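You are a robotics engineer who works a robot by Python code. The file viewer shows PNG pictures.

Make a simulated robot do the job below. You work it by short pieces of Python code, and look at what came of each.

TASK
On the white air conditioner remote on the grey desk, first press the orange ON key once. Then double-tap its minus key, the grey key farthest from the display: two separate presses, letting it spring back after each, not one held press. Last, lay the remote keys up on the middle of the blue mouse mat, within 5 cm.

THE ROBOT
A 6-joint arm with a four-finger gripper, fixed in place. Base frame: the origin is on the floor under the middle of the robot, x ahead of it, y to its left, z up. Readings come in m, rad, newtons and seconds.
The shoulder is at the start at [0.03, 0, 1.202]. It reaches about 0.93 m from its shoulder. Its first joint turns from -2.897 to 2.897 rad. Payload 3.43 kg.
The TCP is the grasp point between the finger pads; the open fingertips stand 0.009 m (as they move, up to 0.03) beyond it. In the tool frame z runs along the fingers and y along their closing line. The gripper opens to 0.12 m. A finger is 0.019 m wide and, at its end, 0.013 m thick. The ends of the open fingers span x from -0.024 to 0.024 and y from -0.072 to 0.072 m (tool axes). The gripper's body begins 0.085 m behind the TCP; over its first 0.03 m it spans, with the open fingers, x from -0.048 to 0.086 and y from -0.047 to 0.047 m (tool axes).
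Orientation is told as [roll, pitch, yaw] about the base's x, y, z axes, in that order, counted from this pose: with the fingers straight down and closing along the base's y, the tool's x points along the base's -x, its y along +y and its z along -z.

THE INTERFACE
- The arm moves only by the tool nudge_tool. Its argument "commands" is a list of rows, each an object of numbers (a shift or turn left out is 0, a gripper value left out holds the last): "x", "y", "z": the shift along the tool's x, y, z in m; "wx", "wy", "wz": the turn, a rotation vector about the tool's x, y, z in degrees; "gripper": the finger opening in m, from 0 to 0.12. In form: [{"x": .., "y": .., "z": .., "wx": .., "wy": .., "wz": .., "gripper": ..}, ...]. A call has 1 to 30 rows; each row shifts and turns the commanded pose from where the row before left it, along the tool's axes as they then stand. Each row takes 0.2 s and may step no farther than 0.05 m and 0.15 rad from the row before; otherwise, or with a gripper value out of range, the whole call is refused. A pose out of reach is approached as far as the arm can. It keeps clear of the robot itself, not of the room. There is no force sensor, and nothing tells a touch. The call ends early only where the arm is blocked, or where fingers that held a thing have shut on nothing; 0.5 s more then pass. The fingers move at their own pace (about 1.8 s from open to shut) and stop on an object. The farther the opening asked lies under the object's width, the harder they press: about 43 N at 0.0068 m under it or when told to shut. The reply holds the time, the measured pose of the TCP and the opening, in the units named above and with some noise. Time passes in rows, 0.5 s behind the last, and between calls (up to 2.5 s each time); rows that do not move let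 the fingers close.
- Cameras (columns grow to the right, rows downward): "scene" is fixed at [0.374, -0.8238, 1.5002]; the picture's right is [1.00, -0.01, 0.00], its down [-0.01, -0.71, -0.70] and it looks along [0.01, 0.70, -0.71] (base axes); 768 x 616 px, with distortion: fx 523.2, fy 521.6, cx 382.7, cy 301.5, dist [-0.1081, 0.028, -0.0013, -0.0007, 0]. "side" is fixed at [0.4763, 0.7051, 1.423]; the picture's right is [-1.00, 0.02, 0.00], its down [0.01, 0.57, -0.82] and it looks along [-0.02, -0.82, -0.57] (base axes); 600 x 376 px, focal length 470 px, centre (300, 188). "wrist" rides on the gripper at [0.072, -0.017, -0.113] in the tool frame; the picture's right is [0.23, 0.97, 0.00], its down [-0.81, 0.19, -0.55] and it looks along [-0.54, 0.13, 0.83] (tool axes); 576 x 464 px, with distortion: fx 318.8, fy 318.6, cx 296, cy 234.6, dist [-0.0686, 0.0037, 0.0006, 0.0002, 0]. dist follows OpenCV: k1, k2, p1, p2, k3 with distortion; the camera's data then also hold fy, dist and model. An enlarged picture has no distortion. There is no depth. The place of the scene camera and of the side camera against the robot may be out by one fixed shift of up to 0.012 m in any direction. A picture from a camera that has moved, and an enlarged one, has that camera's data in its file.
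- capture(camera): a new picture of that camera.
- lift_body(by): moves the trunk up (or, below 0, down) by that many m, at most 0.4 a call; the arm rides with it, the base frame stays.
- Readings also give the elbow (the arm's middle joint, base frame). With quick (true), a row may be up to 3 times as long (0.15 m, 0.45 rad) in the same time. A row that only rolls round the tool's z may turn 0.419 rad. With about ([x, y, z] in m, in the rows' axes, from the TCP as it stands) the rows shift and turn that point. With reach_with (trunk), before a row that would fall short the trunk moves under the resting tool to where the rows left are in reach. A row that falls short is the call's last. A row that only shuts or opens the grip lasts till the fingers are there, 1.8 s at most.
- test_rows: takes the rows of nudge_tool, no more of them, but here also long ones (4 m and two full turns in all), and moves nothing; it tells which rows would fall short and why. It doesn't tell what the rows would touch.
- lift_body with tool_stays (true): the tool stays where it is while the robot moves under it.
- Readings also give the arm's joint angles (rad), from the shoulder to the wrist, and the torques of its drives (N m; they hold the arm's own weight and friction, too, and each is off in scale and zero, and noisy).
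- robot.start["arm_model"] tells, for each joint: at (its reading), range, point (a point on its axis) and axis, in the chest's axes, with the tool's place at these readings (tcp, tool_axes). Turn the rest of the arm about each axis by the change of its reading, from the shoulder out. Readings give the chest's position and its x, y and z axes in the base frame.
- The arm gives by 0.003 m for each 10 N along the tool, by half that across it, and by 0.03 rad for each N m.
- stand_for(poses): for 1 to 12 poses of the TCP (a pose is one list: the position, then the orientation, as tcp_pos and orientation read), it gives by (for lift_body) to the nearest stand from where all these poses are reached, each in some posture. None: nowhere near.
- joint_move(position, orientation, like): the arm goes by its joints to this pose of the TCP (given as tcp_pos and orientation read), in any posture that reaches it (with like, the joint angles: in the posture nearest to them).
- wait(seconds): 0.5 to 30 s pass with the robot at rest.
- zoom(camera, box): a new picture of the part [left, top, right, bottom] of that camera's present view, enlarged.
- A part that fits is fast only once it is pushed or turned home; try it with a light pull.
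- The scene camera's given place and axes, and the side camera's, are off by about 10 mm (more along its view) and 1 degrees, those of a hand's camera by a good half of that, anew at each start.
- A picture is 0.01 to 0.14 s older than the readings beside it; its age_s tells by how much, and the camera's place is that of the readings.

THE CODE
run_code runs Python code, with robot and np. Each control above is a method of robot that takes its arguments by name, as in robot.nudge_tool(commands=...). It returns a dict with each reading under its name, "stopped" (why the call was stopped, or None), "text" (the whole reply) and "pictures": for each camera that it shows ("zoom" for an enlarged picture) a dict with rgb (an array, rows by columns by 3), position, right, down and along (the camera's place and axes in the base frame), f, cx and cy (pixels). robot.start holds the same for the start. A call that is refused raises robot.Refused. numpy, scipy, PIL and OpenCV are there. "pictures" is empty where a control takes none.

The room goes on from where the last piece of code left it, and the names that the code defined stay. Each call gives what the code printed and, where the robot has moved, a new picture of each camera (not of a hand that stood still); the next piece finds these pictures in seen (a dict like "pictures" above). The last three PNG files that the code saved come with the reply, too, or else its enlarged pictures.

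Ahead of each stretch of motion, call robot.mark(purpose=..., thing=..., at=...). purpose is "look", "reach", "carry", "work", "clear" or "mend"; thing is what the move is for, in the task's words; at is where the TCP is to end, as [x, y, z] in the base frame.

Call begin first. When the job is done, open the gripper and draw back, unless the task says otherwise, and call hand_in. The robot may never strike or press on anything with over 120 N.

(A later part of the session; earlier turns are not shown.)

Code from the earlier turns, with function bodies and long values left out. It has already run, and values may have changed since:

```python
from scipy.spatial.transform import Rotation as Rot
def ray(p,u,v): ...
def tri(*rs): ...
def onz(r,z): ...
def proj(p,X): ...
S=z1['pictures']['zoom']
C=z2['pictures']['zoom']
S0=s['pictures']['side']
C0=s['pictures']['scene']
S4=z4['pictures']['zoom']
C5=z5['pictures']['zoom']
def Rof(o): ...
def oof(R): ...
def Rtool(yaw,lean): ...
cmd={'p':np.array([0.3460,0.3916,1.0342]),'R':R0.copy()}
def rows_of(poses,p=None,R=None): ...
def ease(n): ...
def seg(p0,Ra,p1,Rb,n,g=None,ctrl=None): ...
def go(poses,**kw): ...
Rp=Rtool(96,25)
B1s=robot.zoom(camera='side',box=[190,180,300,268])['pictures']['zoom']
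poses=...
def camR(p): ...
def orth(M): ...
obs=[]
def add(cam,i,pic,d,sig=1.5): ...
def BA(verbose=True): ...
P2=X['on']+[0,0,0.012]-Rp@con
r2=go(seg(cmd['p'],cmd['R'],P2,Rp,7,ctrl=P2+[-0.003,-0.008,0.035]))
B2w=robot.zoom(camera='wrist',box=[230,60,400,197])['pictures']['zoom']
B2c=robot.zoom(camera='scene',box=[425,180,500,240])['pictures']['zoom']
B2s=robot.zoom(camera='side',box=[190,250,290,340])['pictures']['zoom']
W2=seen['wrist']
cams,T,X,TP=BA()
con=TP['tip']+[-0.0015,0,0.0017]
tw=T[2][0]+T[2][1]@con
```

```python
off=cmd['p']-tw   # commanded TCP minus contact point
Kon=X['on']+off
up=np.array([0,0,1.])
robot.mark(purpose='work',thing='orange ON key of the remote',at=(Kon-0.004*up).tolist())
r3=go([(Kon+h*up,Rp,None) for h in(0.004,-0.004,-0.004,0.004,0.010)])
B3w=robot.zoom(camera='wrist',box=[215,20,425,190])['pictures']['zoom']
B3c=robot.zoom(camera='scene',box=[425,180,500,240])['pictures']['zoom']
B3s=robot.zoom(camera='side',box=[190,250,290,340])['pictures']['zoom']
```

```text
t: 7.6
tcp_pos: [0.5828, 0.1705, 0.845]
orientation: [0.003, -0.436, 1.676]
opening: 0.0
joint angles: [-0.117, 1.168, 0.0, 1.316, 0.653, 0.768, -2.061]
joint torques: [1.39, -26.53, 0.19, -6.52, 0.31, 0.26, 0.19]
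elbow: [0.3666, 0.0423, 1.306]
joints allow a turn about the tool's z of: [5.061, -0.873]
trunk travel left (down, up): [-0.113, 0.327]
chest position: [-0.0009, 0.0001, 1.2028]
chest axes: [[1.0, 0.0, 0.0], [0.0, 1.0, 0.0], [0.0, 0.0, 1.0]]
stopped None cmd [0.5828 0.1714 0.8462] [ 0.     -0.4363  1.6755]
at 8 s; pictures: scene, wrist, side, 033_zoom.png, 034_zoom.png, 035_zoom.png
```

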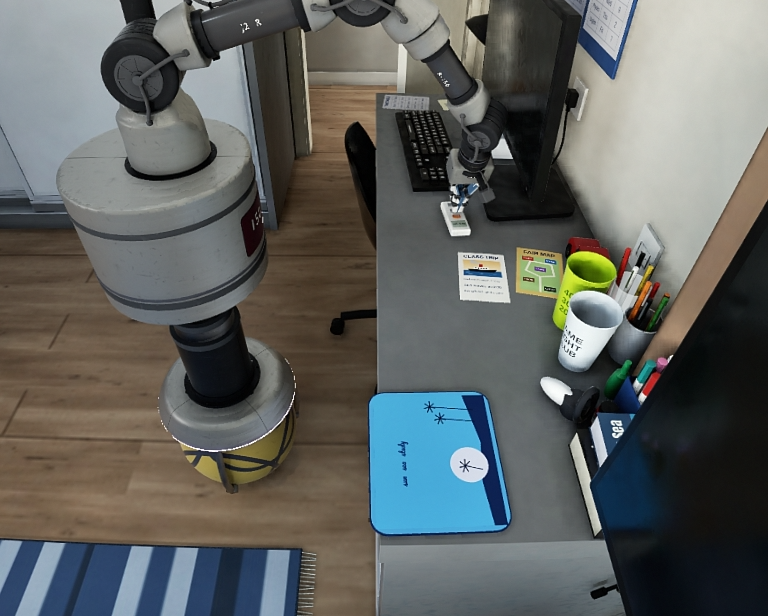

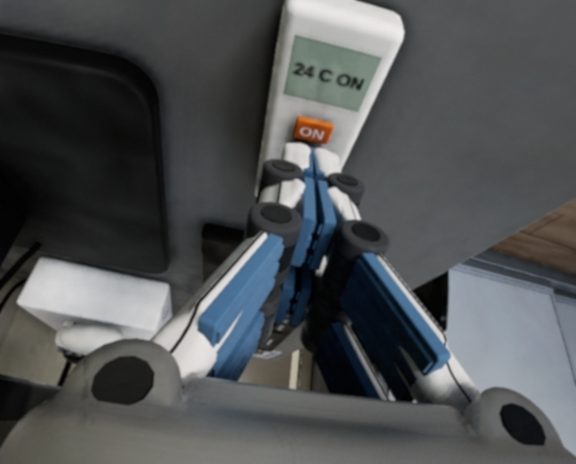

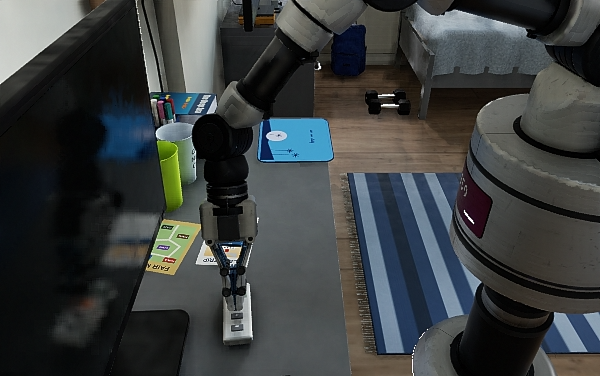

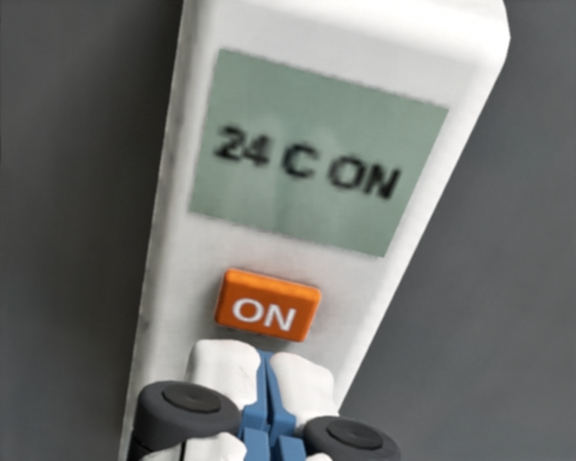

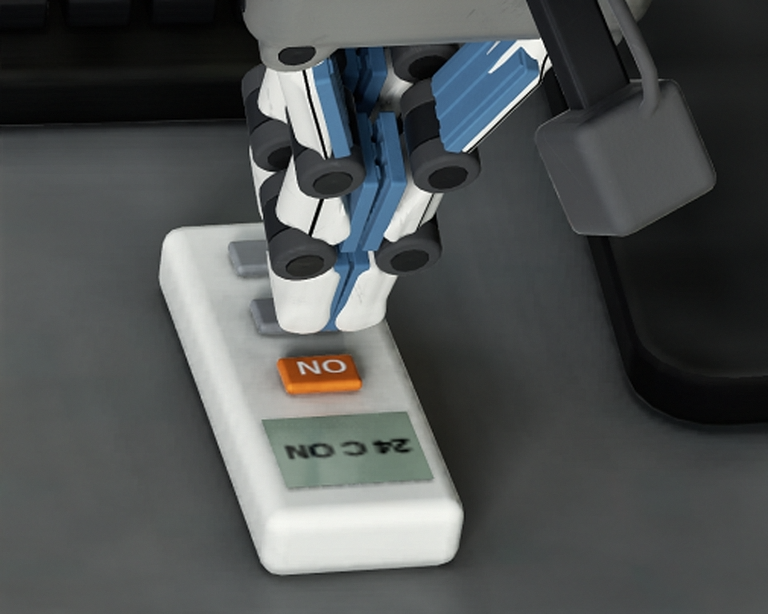

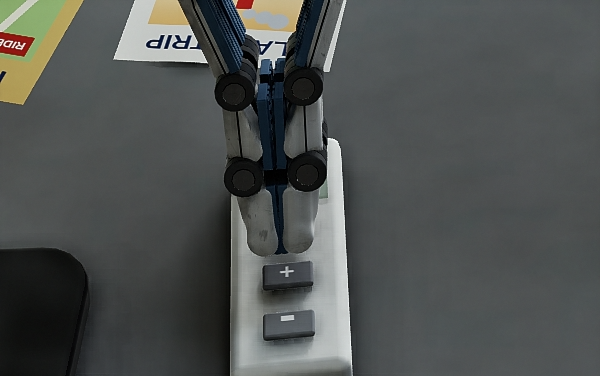

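```python
Km=X['minus']+off+[0.0003,-0.0007,0]
robot.mark(purpose='reach',thing='minus key of the remote',at=(Km+0.010*up).tolist())
r4=go(seg(cmd['p'],Rp,Km+0.010*up,Rp,5,ctrl=(Kon+Km)/2+0.016*up))
B4w=robot.zoom(camera='wrist',box=[215,20,425,190])['pictures']['zoom']
B4c=robot.zoom(camera='scene',box=[425,180,500,240])['pictures']['zoom']
B4s=robot.zoom(camera='side',box=[190,270,290,360])['pictures']['zoom']
```

```text
t: 9.4
tcp_pos: [0.5776, 0.2161, 0.8439]
orientation: [0.003, -0.436, 1.676]
opening: 0.0
joint angles: [-0.199, 1.176, 0.0, 1.302, 0.67, 0.742, -1.998]
joint torques: [1.6, -26.06, 0.09, -6.43, 0.5, -0.01, 0.21]
elbow: [0.3638, 0.0694, 1.302]
joints allow a turn about the tool's z of: [4.887, -0.873]
trunk travel left (down, up): [-0.113, 0.327]
chest position: [-0.0009, 0.0, 1.2028]
chest axes: [[1.0, 0.0, 0.0], [0.0, 1.0, 0.0001], [0.0, -0.0001, 1.0]]
stopped None cmd [0.5779 0.217  0.8461] [ 0.     -0.4363  1.6755]
at 9 s; pictures: scene, wrist, side, 038_zoom.png, 039_zoom.png, 040_zoom.png
```

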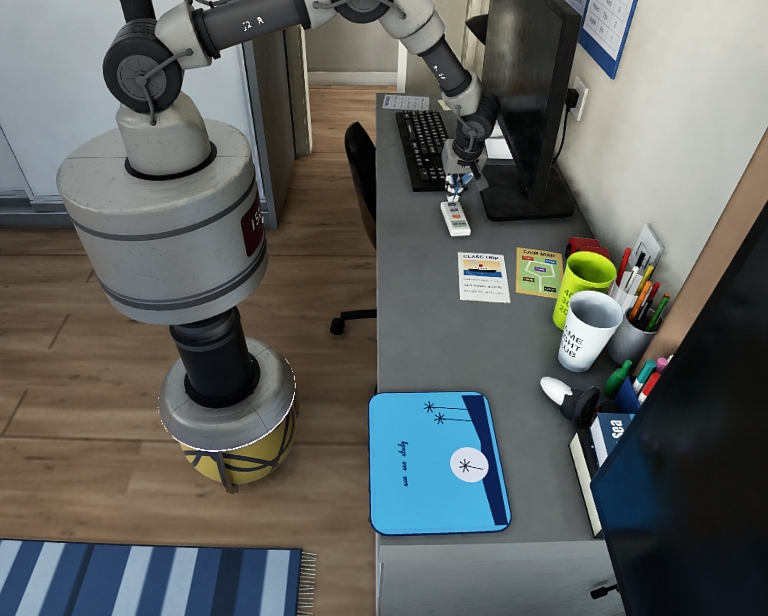

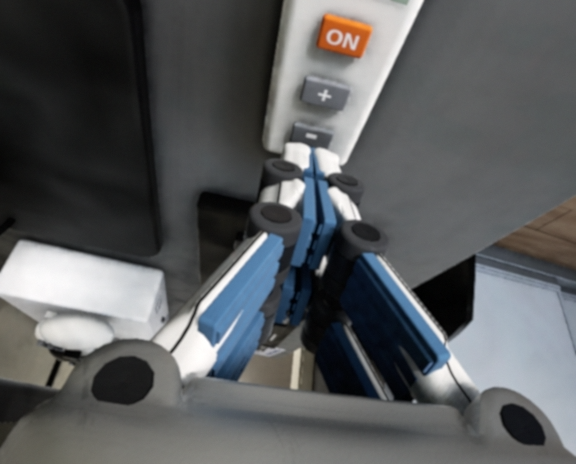

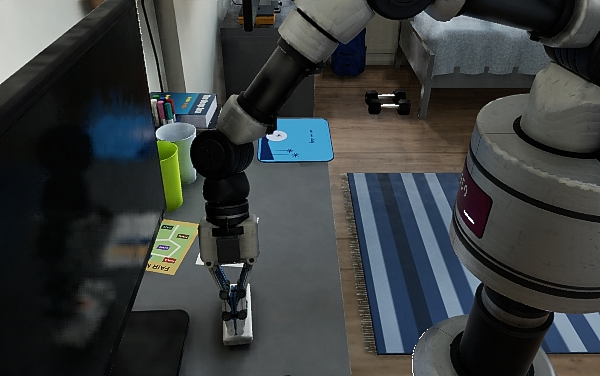

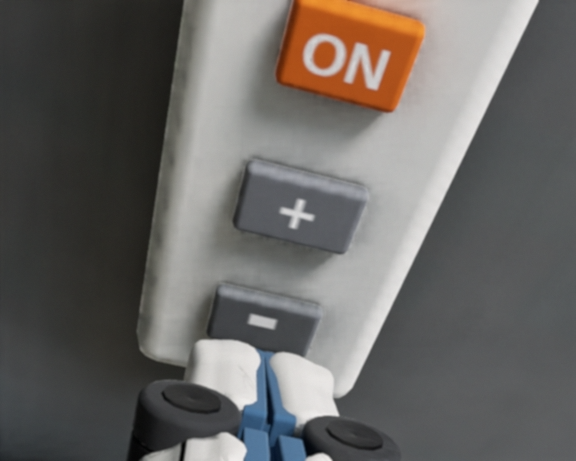

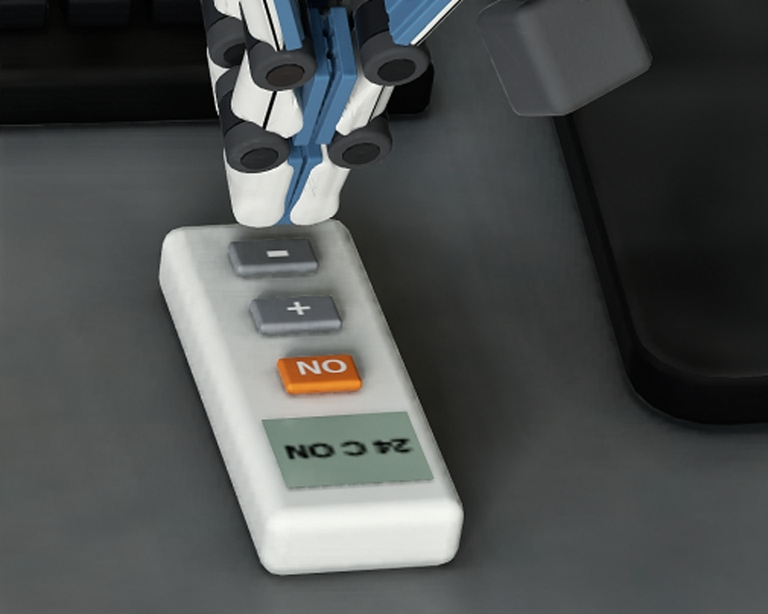

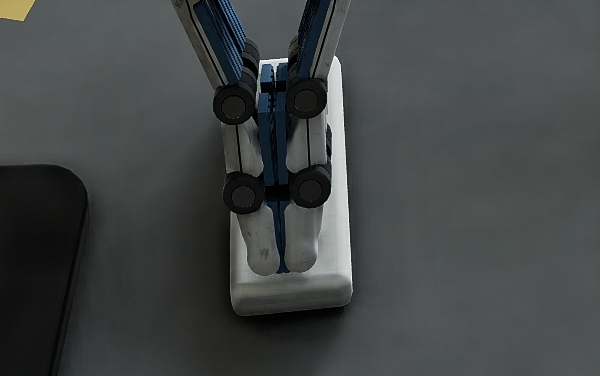

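```python
robot.mark(purpose='work',thing='minus key of the remote',at=(Km-0.004*up).tolist())
r5=go([(Km+h*up,Rp,None) for h in(0.004,-0.004,-0.004,0.008,0.007,-0.004,-0.004,0.005,0.013)])
B5c=robot.zoom(camera='scene',box=[425,180,500,240])['pictures']['zoom']
B5s=robot.zoom(camera='side',box=[190,270,290,360])['pictures']['zoom']
```

```text
t: 11.6
tcp_pos: [0.5779, 0.216, 0.8465]
orientation: [0.001, -0.436, 1.676]
opening: 0.0
joint angles: [-0.199, 1.168, 0.0, 1.309, 0.668, 0.744, -1.997]
joint torques: [1.45, -26.19, 0.25, -6.61, 0.28, 0.06, 0.22]
elbow: [0.3613, 0.0705, 1.3061]
joints allow a turn about the tool's z of: [4.887, -0.873]
trunk travel left (down, up): [-0.113, 0.327]
chest position: [-0.0009, 0.0001, 1.2028]
chest axes: [[1.0, 0.0, 0.0], [0.0, 1.0, 0.0], [0.0, 0.0, 1.0]]
stopped None cmd [0.5779 0.217  0.8491] [ 0.     -0.4363  1.6755]
at 12 s; pictures: scene, wrist, side, 043_zoom.png, 044_zoom.png
```

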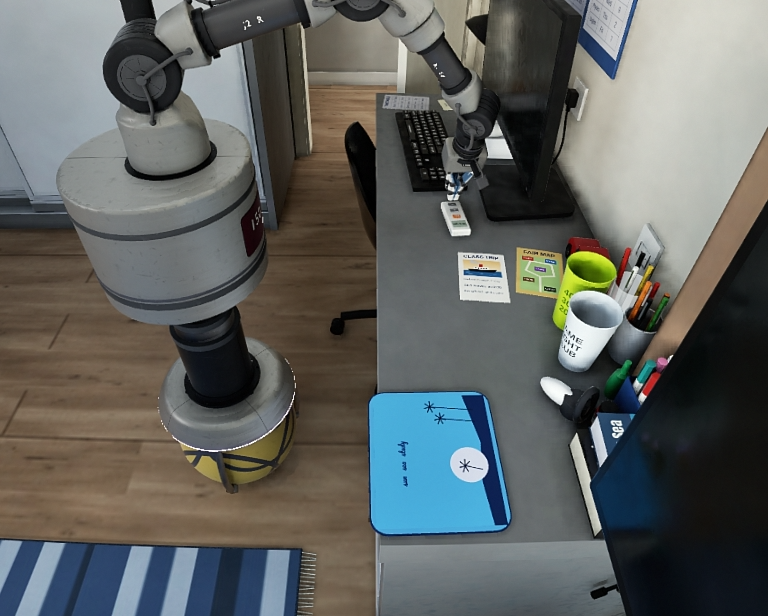

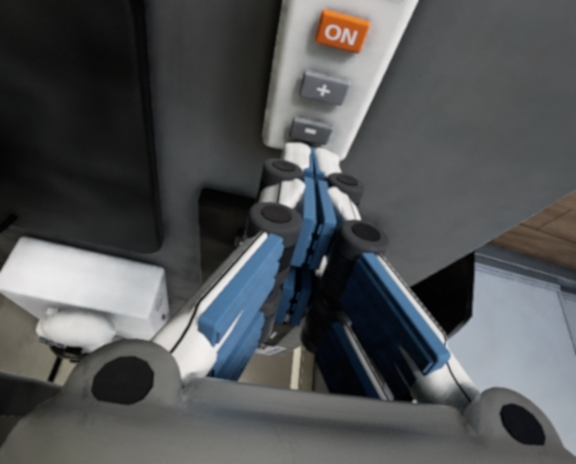

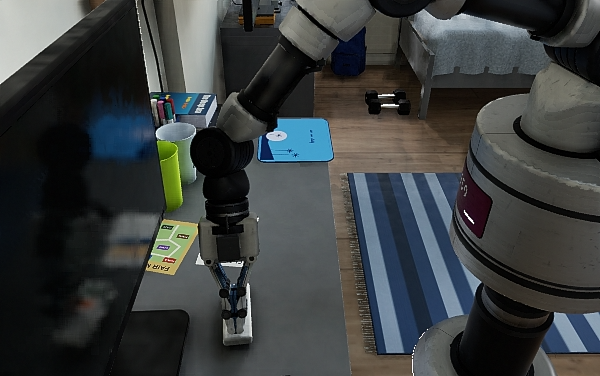

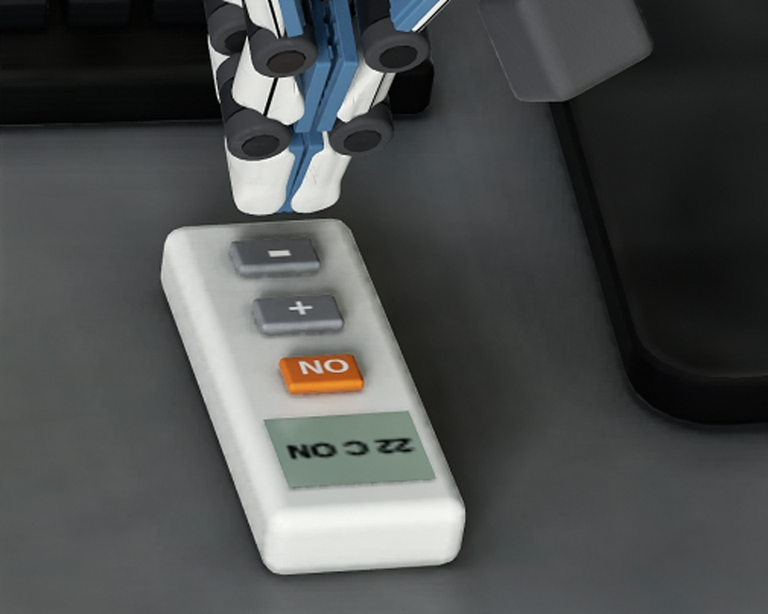

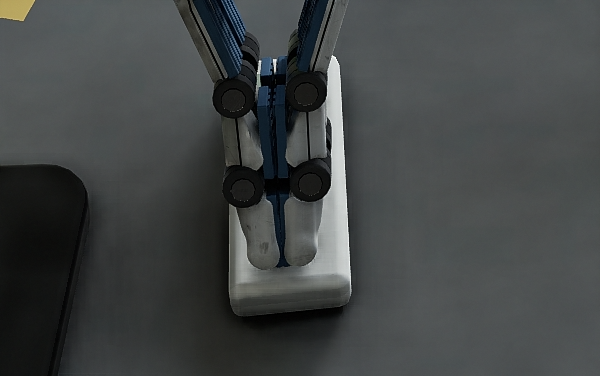

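```python
def cray(cam,pic,u,v,pose=None):
    o,r=ray(pic,u,v);c=orth(camR(pic)).T@r
    o,Q=cams[cam]
    if cam=='w':p,R=pose;o,Q=p+R@o,R@Q
    return o,Q@c
ax=X['minus']-X['on'];ax[2]=0;ax/=np.linalg.norm(ax);lat=np.array([ax[1],-ax[0],0]);print(np.degrees(np.arctan2(ax[1],ax[0])))
on=onz(cray('c',B5c,325,367),X['on'][2]);mi=onz(cray('c',B5c,279,253.5),X['on'][2]);print(on,mi,np.degrees(np.arctan2(*(mi-on)[[1,0]])))
def loc(P):return np.array([(P-on)@lat,(P-on)@ax,P[2]])
for n,uv,z in [('far top',(258,222),0.797),('near top',(365,512),0.797),('right top',(405,355),0.797),('left top',(218,370),.797)]: print(n,loc(onz(cray('c',B5c,*uv),z)))
for n,uv,z in [('far top',(290,59),0.797),('near top',(293,284),0.797),('left',(232,190),0.796),('right',(350,190),.79)]: print(n,loc(onz(cray('s',S,*uv),z)))
for z in(0.772,0.776,0.78): print(z,loc(onz(cray('c',B5c,365,569),z)),loc(onz(cray('s',B5s,291,312),z)))
Fc=robot.zoom(camera='scene',box=[450,235,570,315])['pictures']['zoom']
print('paper',tri(cray('s',B1s,88,360),cray('c',C,752,576)),tri(cray('s',B1s,311,373),cray('c',C,403,553)))
for k,(a,b) in {'p3':((359,162),(459,300)),'p4':((163,151),(510,302))}.items(): print(k,tri(cray('s',B1s,*a),cray('c',C0,*b)))
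m1=np.array([onz(cray('c',C5,*uv),0.7837) for uv in [(120,46),(545,39),(654,558),(130,570)]]);m2=np.array([onz(cray('s',S4,*uv),0.7837) for uv in [(128,95),(462,92),(502,306),(107,310)]])
print(m1,m2,m1.mean(0),m2.mean(0))
print('cups',tri(cray('c',C0,591,268),cray('s',S0,158,148)),tri(cray('c',C0,595,310),cray('s',S0,175,131)))
print('stand',onz(cray('s',B5s,89,195),0.79))
```

```text
96.38061644003845
[0.5849 0.1608 0.8016] [0.5793 0.2068 0.8016] 96.91376454576566
far top [-0.0005  0.0665  0.797 ]
near top [-0.0017 -0.0493  0.797 ]
right top [0.0218 0.0093 0.797 ]
left top [-0.023   0.0076  0.797 ]
far top [-0.0028 -0.0493  0.797 ]
near top [-0.0022  0.0662  0.797 ]
left [0.0212 0.0176 0.796 ]
right [-0.0253  0.0182  0.79  ]
0.772 [ 0.0043 -0.0379  0.772 ] [0.0003 0.06   0.772 ]
0.776 [ 0.0025 -0.043   0.776 ] [0.    0.063 0.776]
0.78 [ 0.0008 -0.0482  0.78  ] [-0.0002  0.066   0.78  ]
paper (array([0.6766, 0.0437, 0.7803]), [0.0003, 0.0003]) (array([0.5761, 0.0528, 0.7805]), [0.0006, 0.0006])
p3 (array([ 0.5622, -0.0974,  0.7797]), [0.0009, 0.0009])
p4 (array([ 0.6629, -0.1046,  0.7818]), [0.0003, 0.0003])
[[ 0.3811 -0.3249  0.7837]
 [ 0.5822 -0.3207  0.7837]
 [ 0.5859 -0.5607  0.7837]
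 [ 0.3864 -0.5639  0.7837]] [[ 0.5851 -0.5603  0.7837]
 [ 0.3871 -0.5633  0.7837]
 [ 0.3809 -0.3233  0.7837]
 [ 0.5822 -0.3206  0.7837]] [ 0.4839 -0.4425  0.7837] [ 0.4838 -0.4419  0.7837]
cups (array([ 0.7713, -0.1587,  0.9195]), [0.0003, 0.0003]) (array([ 0.7547, -0.2513,  0.909 ]), [0.002, 0.002])
stand [0.6622 0.1777 0.79  ]
at 12 s; pictures: 046_zoom.png
```

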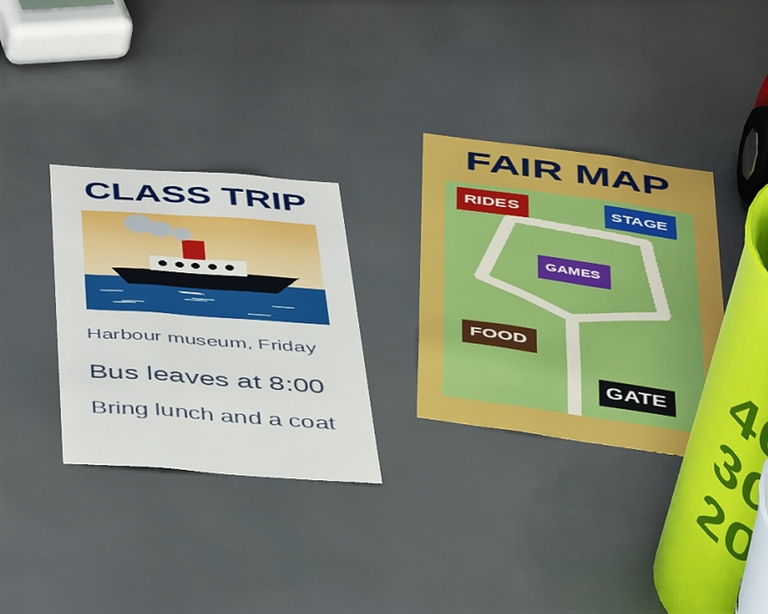

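```python
Rg=Rtool(96.5,0)
G=on+0.0085*ax-0.001*lat;G[2]=0.8140
robot.mark(purpose='reach',thing='white air conditioner remote',at=G.tolist())
p0=cmd['p'].copy();w=Rot.from_matrix(Rp.T@Rg).as_rotvec()
e=np.concatenate([ease(8),np.ones(4)])
zs=[0.851,0.853,0.854,0.854,0.853,0.851,0.847,0.841,0.832,0.823,0.8165,G[2]]
path=[(np.r_[(p0+(G-p0)*t)[:2],z],Rp@Rot.from_rotvec(w*t).as_matrix(),0.072) for t,z in zip(e,zs)]
r6=go(path)
B6c=robot.zoom(camera='scene',box=[415,175,500,243])['pictures']['zoom']
B6s=robot.zoom(camera='side',box=[190,265,290,355])['pictures']['zoom']
```

```text
t: 14.3
tcp_pos: [0.584, 0.168, 0.8136]
orientation: [0.004, -0.004, 1.685]
opening: 0.0716
joint angles: [-0.293, 1.213, 0.0, 1.243, 0.007, 0.689, -1.396]
joint torques: [1.45, -26.78, -0.17, -5.97, -0.31, -0.41, 0.09]
elbow: [0.362, 0.0987, 1.2886]
joints allow a turn about the tool's z of: [4.363, -1.571]
trunk travel left (down, up): [-0.113, 0.327]
chest position: [-0.0009, 0.0001, 1.2028]
chest axes: [[1.0, 0.0, 0.0], [0.0, 1.0, 0.0], [0.0, 0.0, 1.0]]
stopped None cmd [0.583  0.1692 0.814 ] [0.     0.     1.6842]
at 14 s; pictures: scene, wrist, side, 048_zoom.png, 049_zoom.png
```

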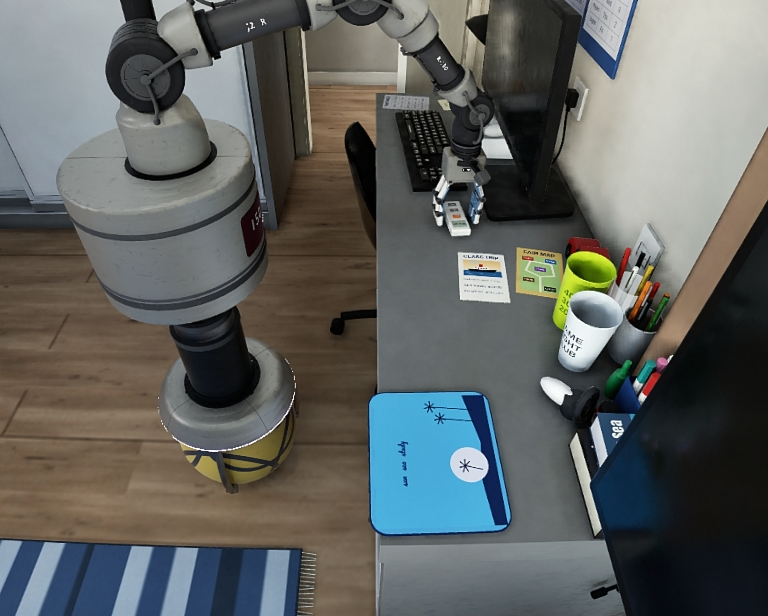

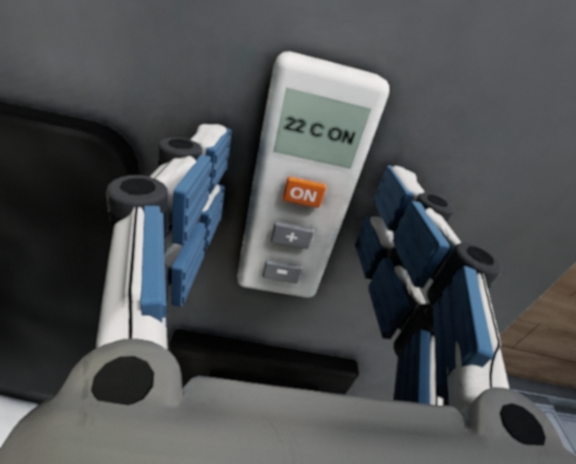

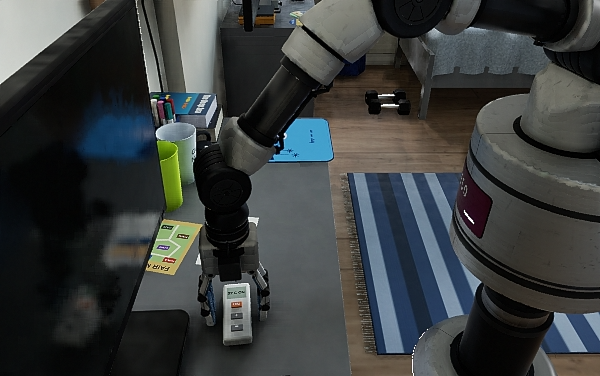

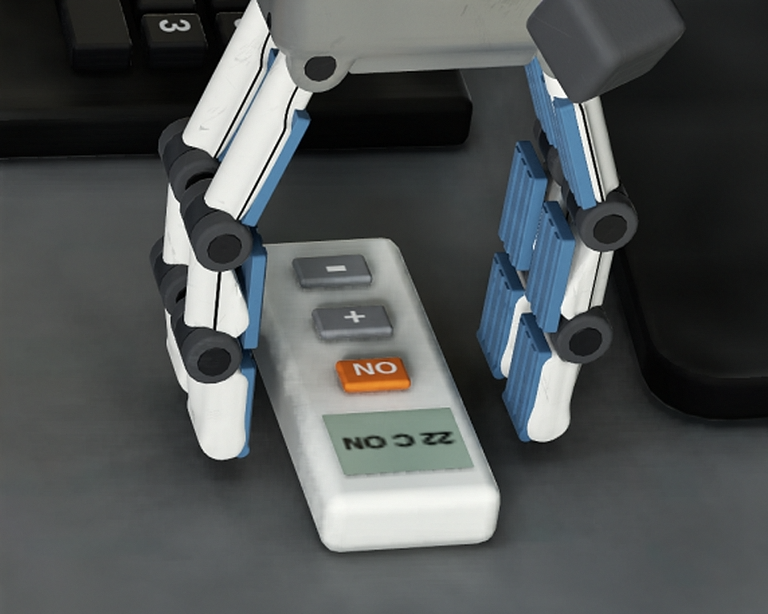

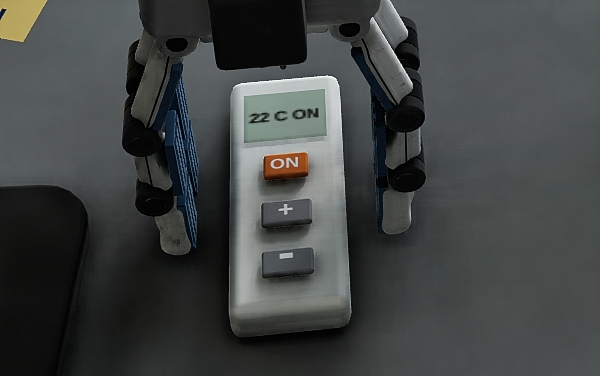

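```python
r7=go([(G,Rg,0.039)])
M=np.array([0.484,-0.442,G[2]+0.0047]);Rm_=Rtool(91,0)
def bez(pts,Ra,Rb,n):
    from math import comb
    w=Rot.from_matrix(Ra.T@Rb).as_rotvec();k=len(pts)-1
    return [(sum(comb(k,i)*t**i*(1-t)**(k-i)*np.array(p) for i,p in enumerate(pts)),Ra@Rot.from_rotvec(w*(3*t*t-2*t**3)).as_matrix(),None) for t in ease(n)]
carry=bez([G,G+0.12*up,(G+M)/2+0.06*up,M+0.12*up,M+0.012*up],Rg,Rm_,28)
print(max(np.linalg.norm([r['x'],r['y'],r['z']]) for r in rows_of(carry)))
print(robot.test_rows(commands=rows_of(carry))['text'])
B7c=robot.zoom(camera='scene',box=[415,175,500,243])['pictures']['zoom']
B7s=robot.zoom(camera='side',box=[190,265,290,355])['pictures']['zoom']
```

```text
t: 15.7
tcp_pos: [0.5839, 0.1679, 0.8134]
orientation: [0.004, -0.003, 1.685]
opening: 0.046
joint angles: [-0.293, 1.215, 0.0, 1.241, 0.007, 0.689, -1.396]
joint torques: [1.51, -26.72, -0.66, -5.98, -0.2, -0.28, 0.27]
elbow: [0.362, 0.0987, 1.2886]
joints allow a turn about the tool's z of: [4.363, -1.571]
trunk travel left (down, up): [-0.113, 0.327]
chest position: [-0.0009, 0.0001, 1.2028]
chest axes: [[1.0, 0.0, 0.0], [0.0, 1.0, 0.0], [0.0, 0.0, 1.0]]
stopped None cmd [0.583  0.1692 0.814 ] [0.     0.     1.6842]
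0.051789292464755686
every row is in reach
at 16 s; pictures: scene, wrist, side, 053_zoom.png, 054_zoom.png
```

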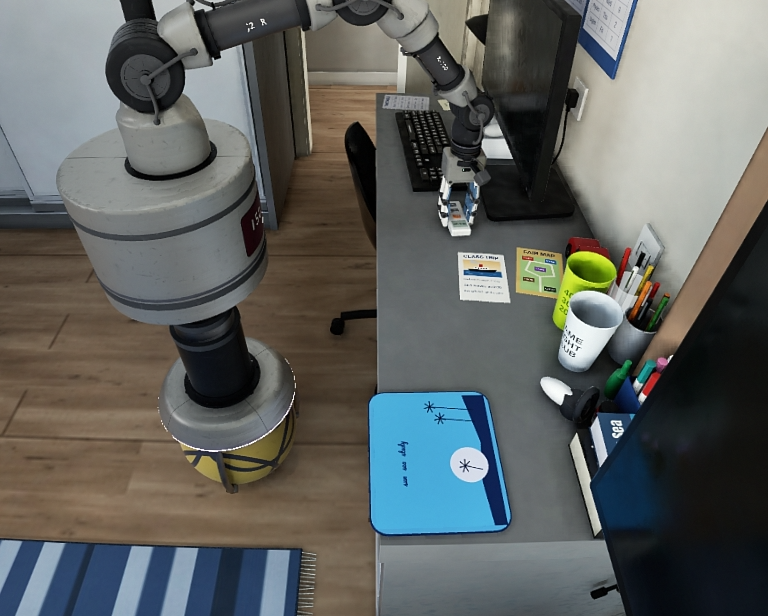

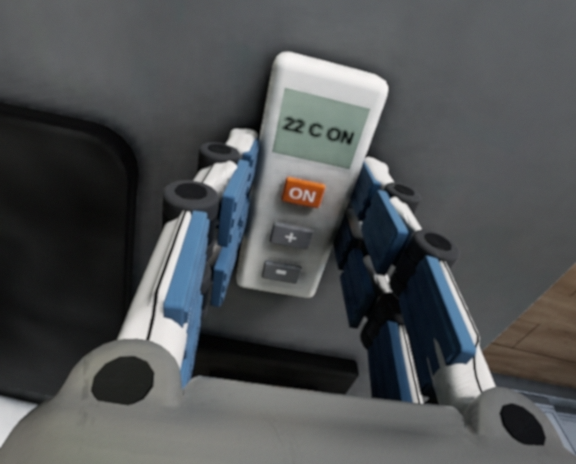

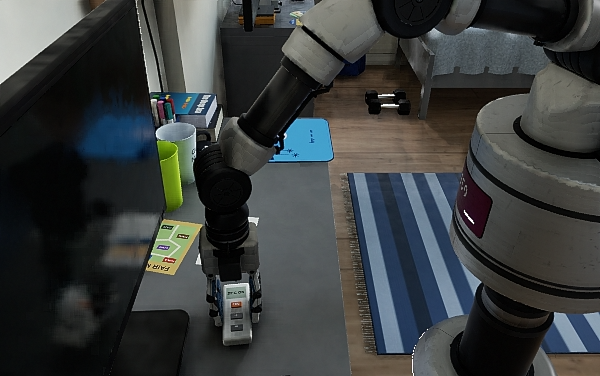

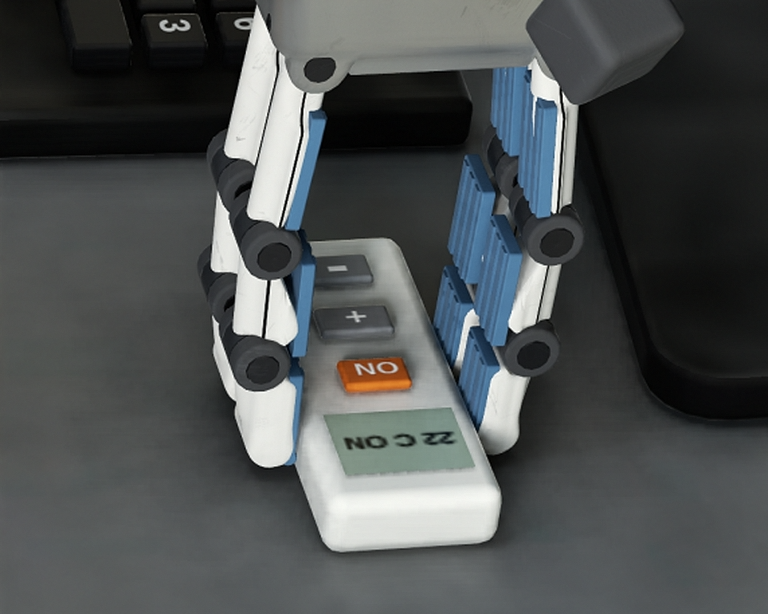

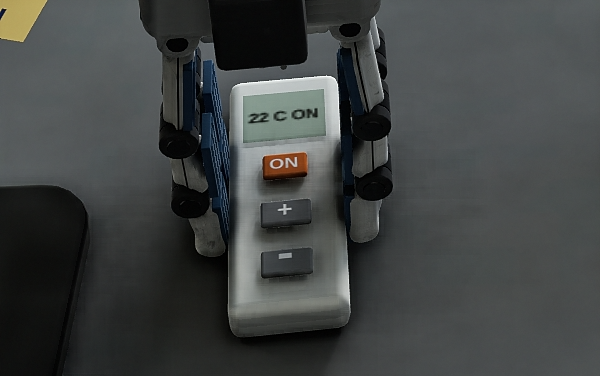

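```python
print('cab corner',tri(cray('c',C0,380,546),cray('s',S0,317,28)))
print('tv corner',tri(cray('c',C0,591,487),cray('s',S0,252,30)))
print('desk end',onz(cray('s',S0,300,118),0.779))
Hs=robot.zoom(camera='side',box=[160,0,400,170])['pictures']['zoom']
```

```text
cab corner (array([ 0.4068, -0.664 ,  1.0193]), [0.0126, 0.0126])
tv corner (array([ 0.601 , -0.6144,  1.0285]), [0.0002, 0.0002])
desk end [ 0.4682 -0.5753  0.779 ]
at 16 s; pictures: 056_zoom.png
```

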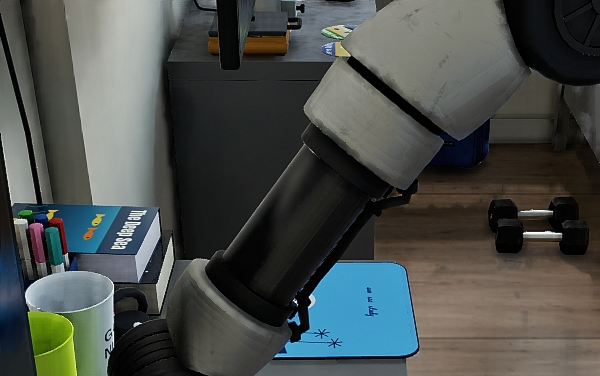

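```python
carry=bez([G,G+0.12*up,(G+M)/2+0.06*up,M+0.12*up,M+0.010*up],Rg,Rm_,30)
robot.mark(purpose='carry',thing='white air conditioner remote',at=M.tolist())
r8=go(carry)
B8c=robot.zoom(camera='scene',box=[350,380,530,545])['pictures']['zoom']
B8s=robot.zoom(camera='side',box=[240,100,350,175])['pictures']['zoom']
```

```text
t: 22.2
tcp_pos: [0.4856, -0.4432, 0.8281]
orientation: [0.002, 0.0, 1.588]
opening: 0.046
joint angles: [0.771, 1.347, 0.0, 0.878, 0.0, 0.918, -2.358]
joint torques: [1.15, -29.42, -0.36, -8.08, -0.27, -0.36, 0.06]
elbow: [0.2824, -0.2454, 1.2432]
joints allow a turn about the tool's z of: [5.236, -0.524]
trunk travel left (down, up): [-0.113, 0.327]
chest position: [-0.0008, 0.0, 1.2028]
chest axes: [[1.0, 0.0, -0.0001], [0.0, 1.0, 0.0001], [0.0001, -0.0001, 1.0]]
stopped None cmd [ 0.484  -0.442   0.8287] [0.     0.     1.5882]
at 22 s; pictures: scene, wrist, side, 058_zoom.png, 059_zoom.png
```

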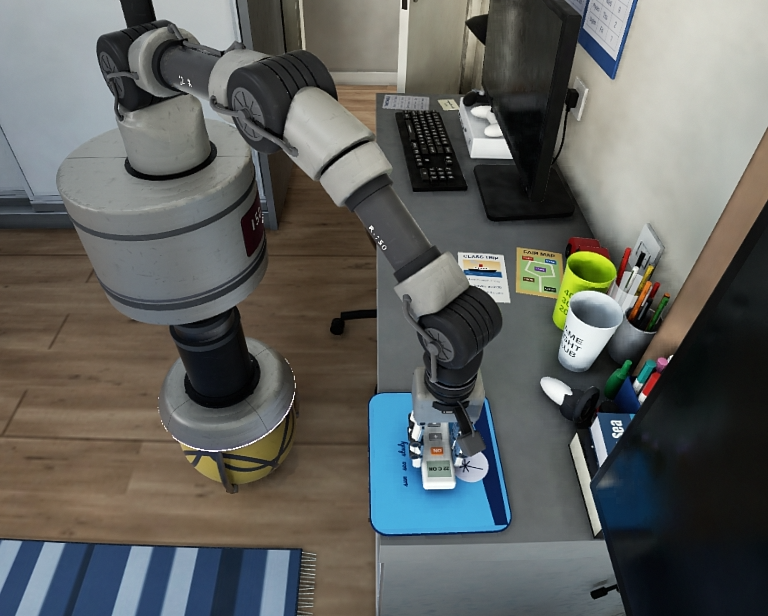

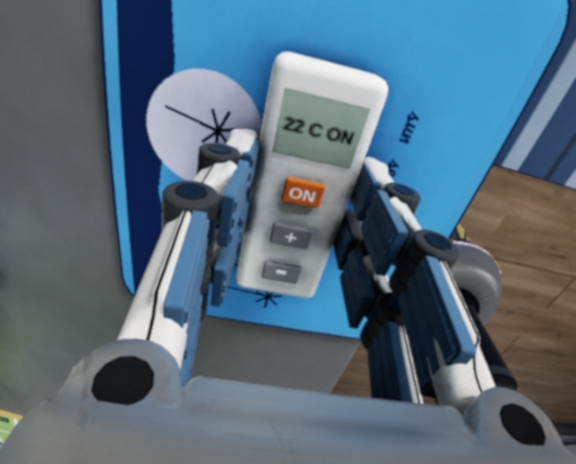

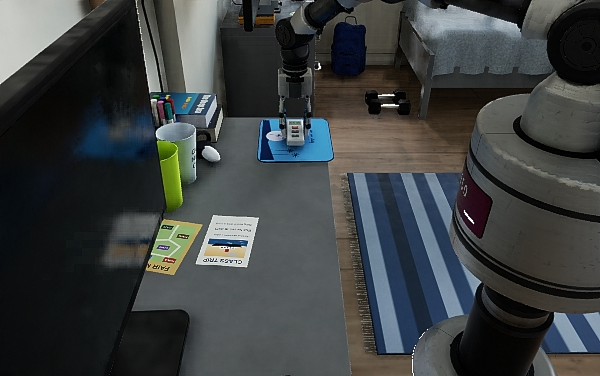

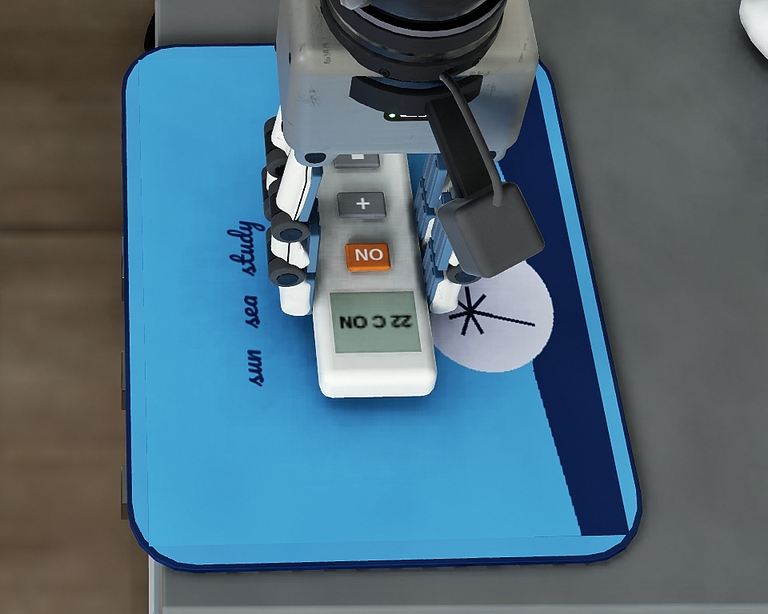

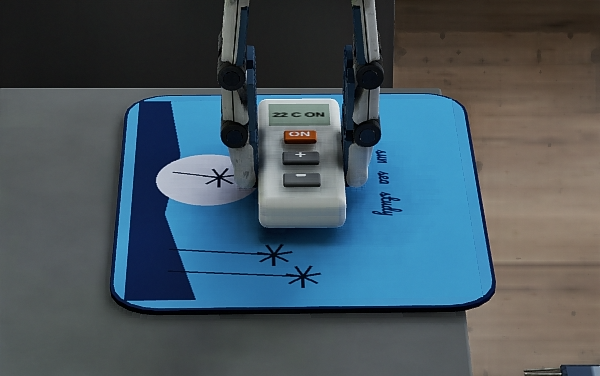

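```python
a=tri(cray('c',B8c,369,255),cray('s',B8s,300,134));b=tri(cray('c',B8c,363,203.5),cray('s',B8s,300.5,155));print(a,b)
gap=(a[0][2]+b[0][2])/2-(0.8016-0.779)-0.7837;print(gap)
```

```text
(array([ 0.4837, -0.4509,  0.8152]), [0.0002, 0.0002]) (array([ 0.4835, -0.4271,  0.8151]), [0.0001, 0.0001])
0.008823383785921957
at 22 s; pictures: none, as the robot has not moved
```

```python
Pd=cmd['p']-0.0102*up
robot.mark(purpose='carry',thing='white air conditioner remote',at=Pd.tolist())
r9=go(seg(cmd['p'],Rm_,Pd,Rm_,3))
Pe=Pd+[-0.025,0.03,0.13]
robot.mark(purpose='clear',thing='white air conditioner remote',at=Pe.tolist())
r10=go([(Pd,Rm_,0.07)]+seg(Pd,Rm_,Pe,Rm_,8,g=0.10,ctrl=Pd+0.08*up))
B9c=robot.zoom(camera='scene',box=[350,380,530,545])['pictures']['zoom']
B9s=robot.zoom(camera='side',box=[240,100,350,175])['pictures']['zoom']
```

```text
t: 23.1
tcp_pos: [0.4843, -0.4432, 0.8172]
orientation: [0.002, -0.001, 1.588]
opening: 0.046
joint angles: [0.771, 1.372, 0.0, 0.857, 0.0, 0.915, -2.358]
joint torques: [2.19, -29.6, -0.25, -8.32, -0.22, -0.48, 0.29]
elbow: [0.283, -0.2479, 1.2365]
joints allow a turn about the tool's z of: [5.236, -0.524]
trunk travel left (down, up): [-0.113, 0.327]
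chest position: [-0.0008, 0.0, 1.2028]
chest axes: [[1.0, 0.0, 0.0], [0.0, 1.0, 0.0001], [0.0, -0.0001, 1.0]]
stopped None cmd [ 0.484  -0.442   0.8185] [0.     0.     1.5882]
t: 25.8
tcp_pos: [0.4625, -0.4117, 0.9453]
orientation: [0.0, 0.0, 1.588]
opening: 0.1001
joint angles: [0.763, 0.991, 0.0, 1.239, 0.0, 0.913, -2.349]
joint torques: [2.2, -26.03, -0.29, -8.15, -0.23, -0.18, 0.02]
elbow: [0.2592, -0.2196, 1.3658]
joints allow a turn about the tool's z of: [5.236, -0.524]
trunk travel left (down, up): [-0.113, 0.327]
chest position: [-0.0008, 0.0, 1.2028]
chest axes: [[1.0, 0.0, -0.0001], [0.0, 1.0, 0.0001], [0.0001, -0.0001, 1.0]]
stopped None cmd [ 0.459  -0.412   0.9485] [0.     0.     1.5882]
at 26 s; pictures: scene, wrist, side, 063_zoom.png, 064_zoom.png
```

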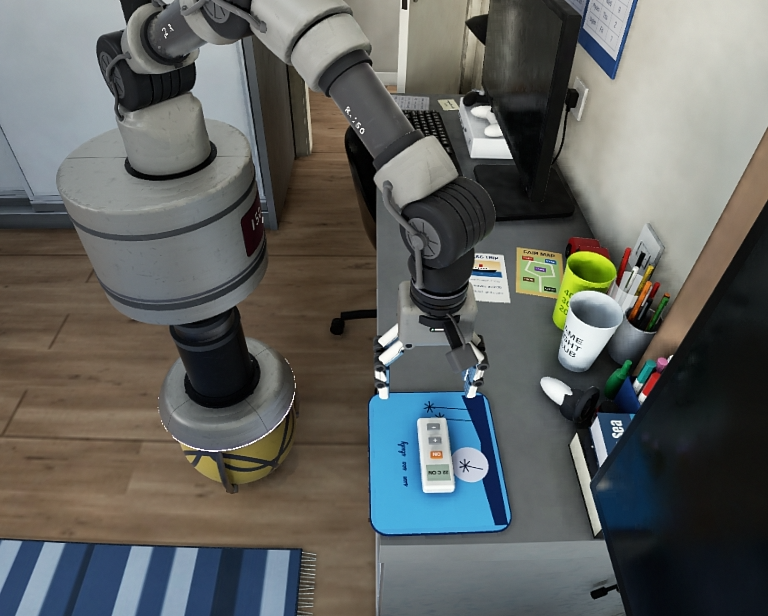

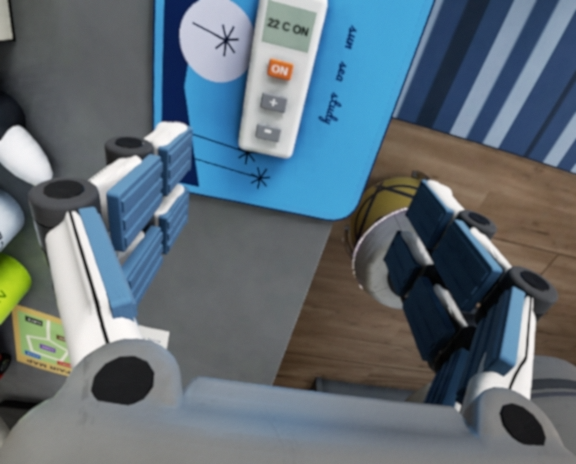

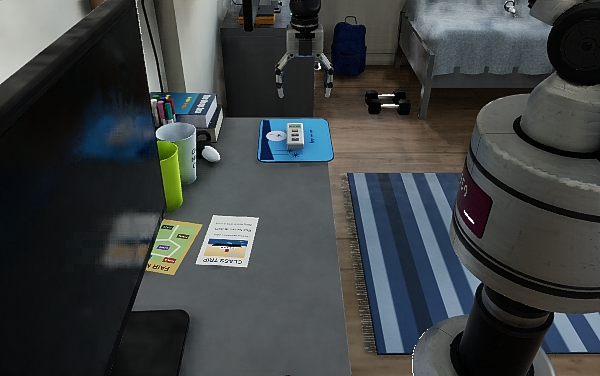

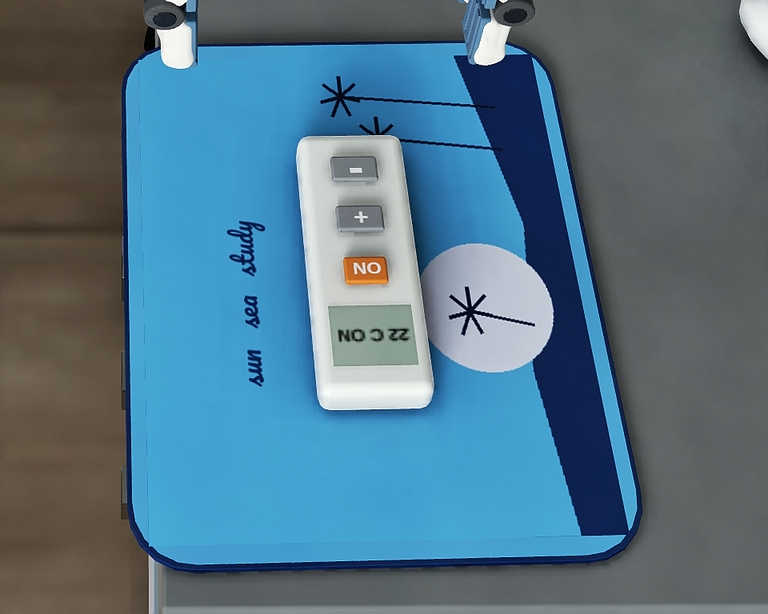

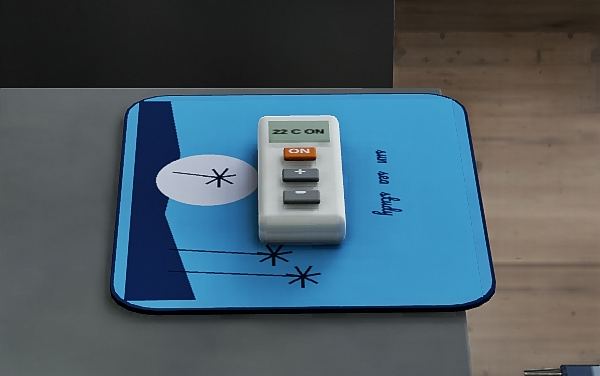

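```python
a=tri(cray('c',B9c,367,268),cray('s',B9s,300,151))[0];c=a+[-0.001,0.0085,0];print(c,np.linalg.norm((c-m1.mean(0))[:2]))
```

```text
[ 0.4828 -0.4425  0.8047] 0.0010732085908620119
at 26 s; pictures: none, as the robot has not moved
```

Request:
hand_in()

```text
Handed in.
```

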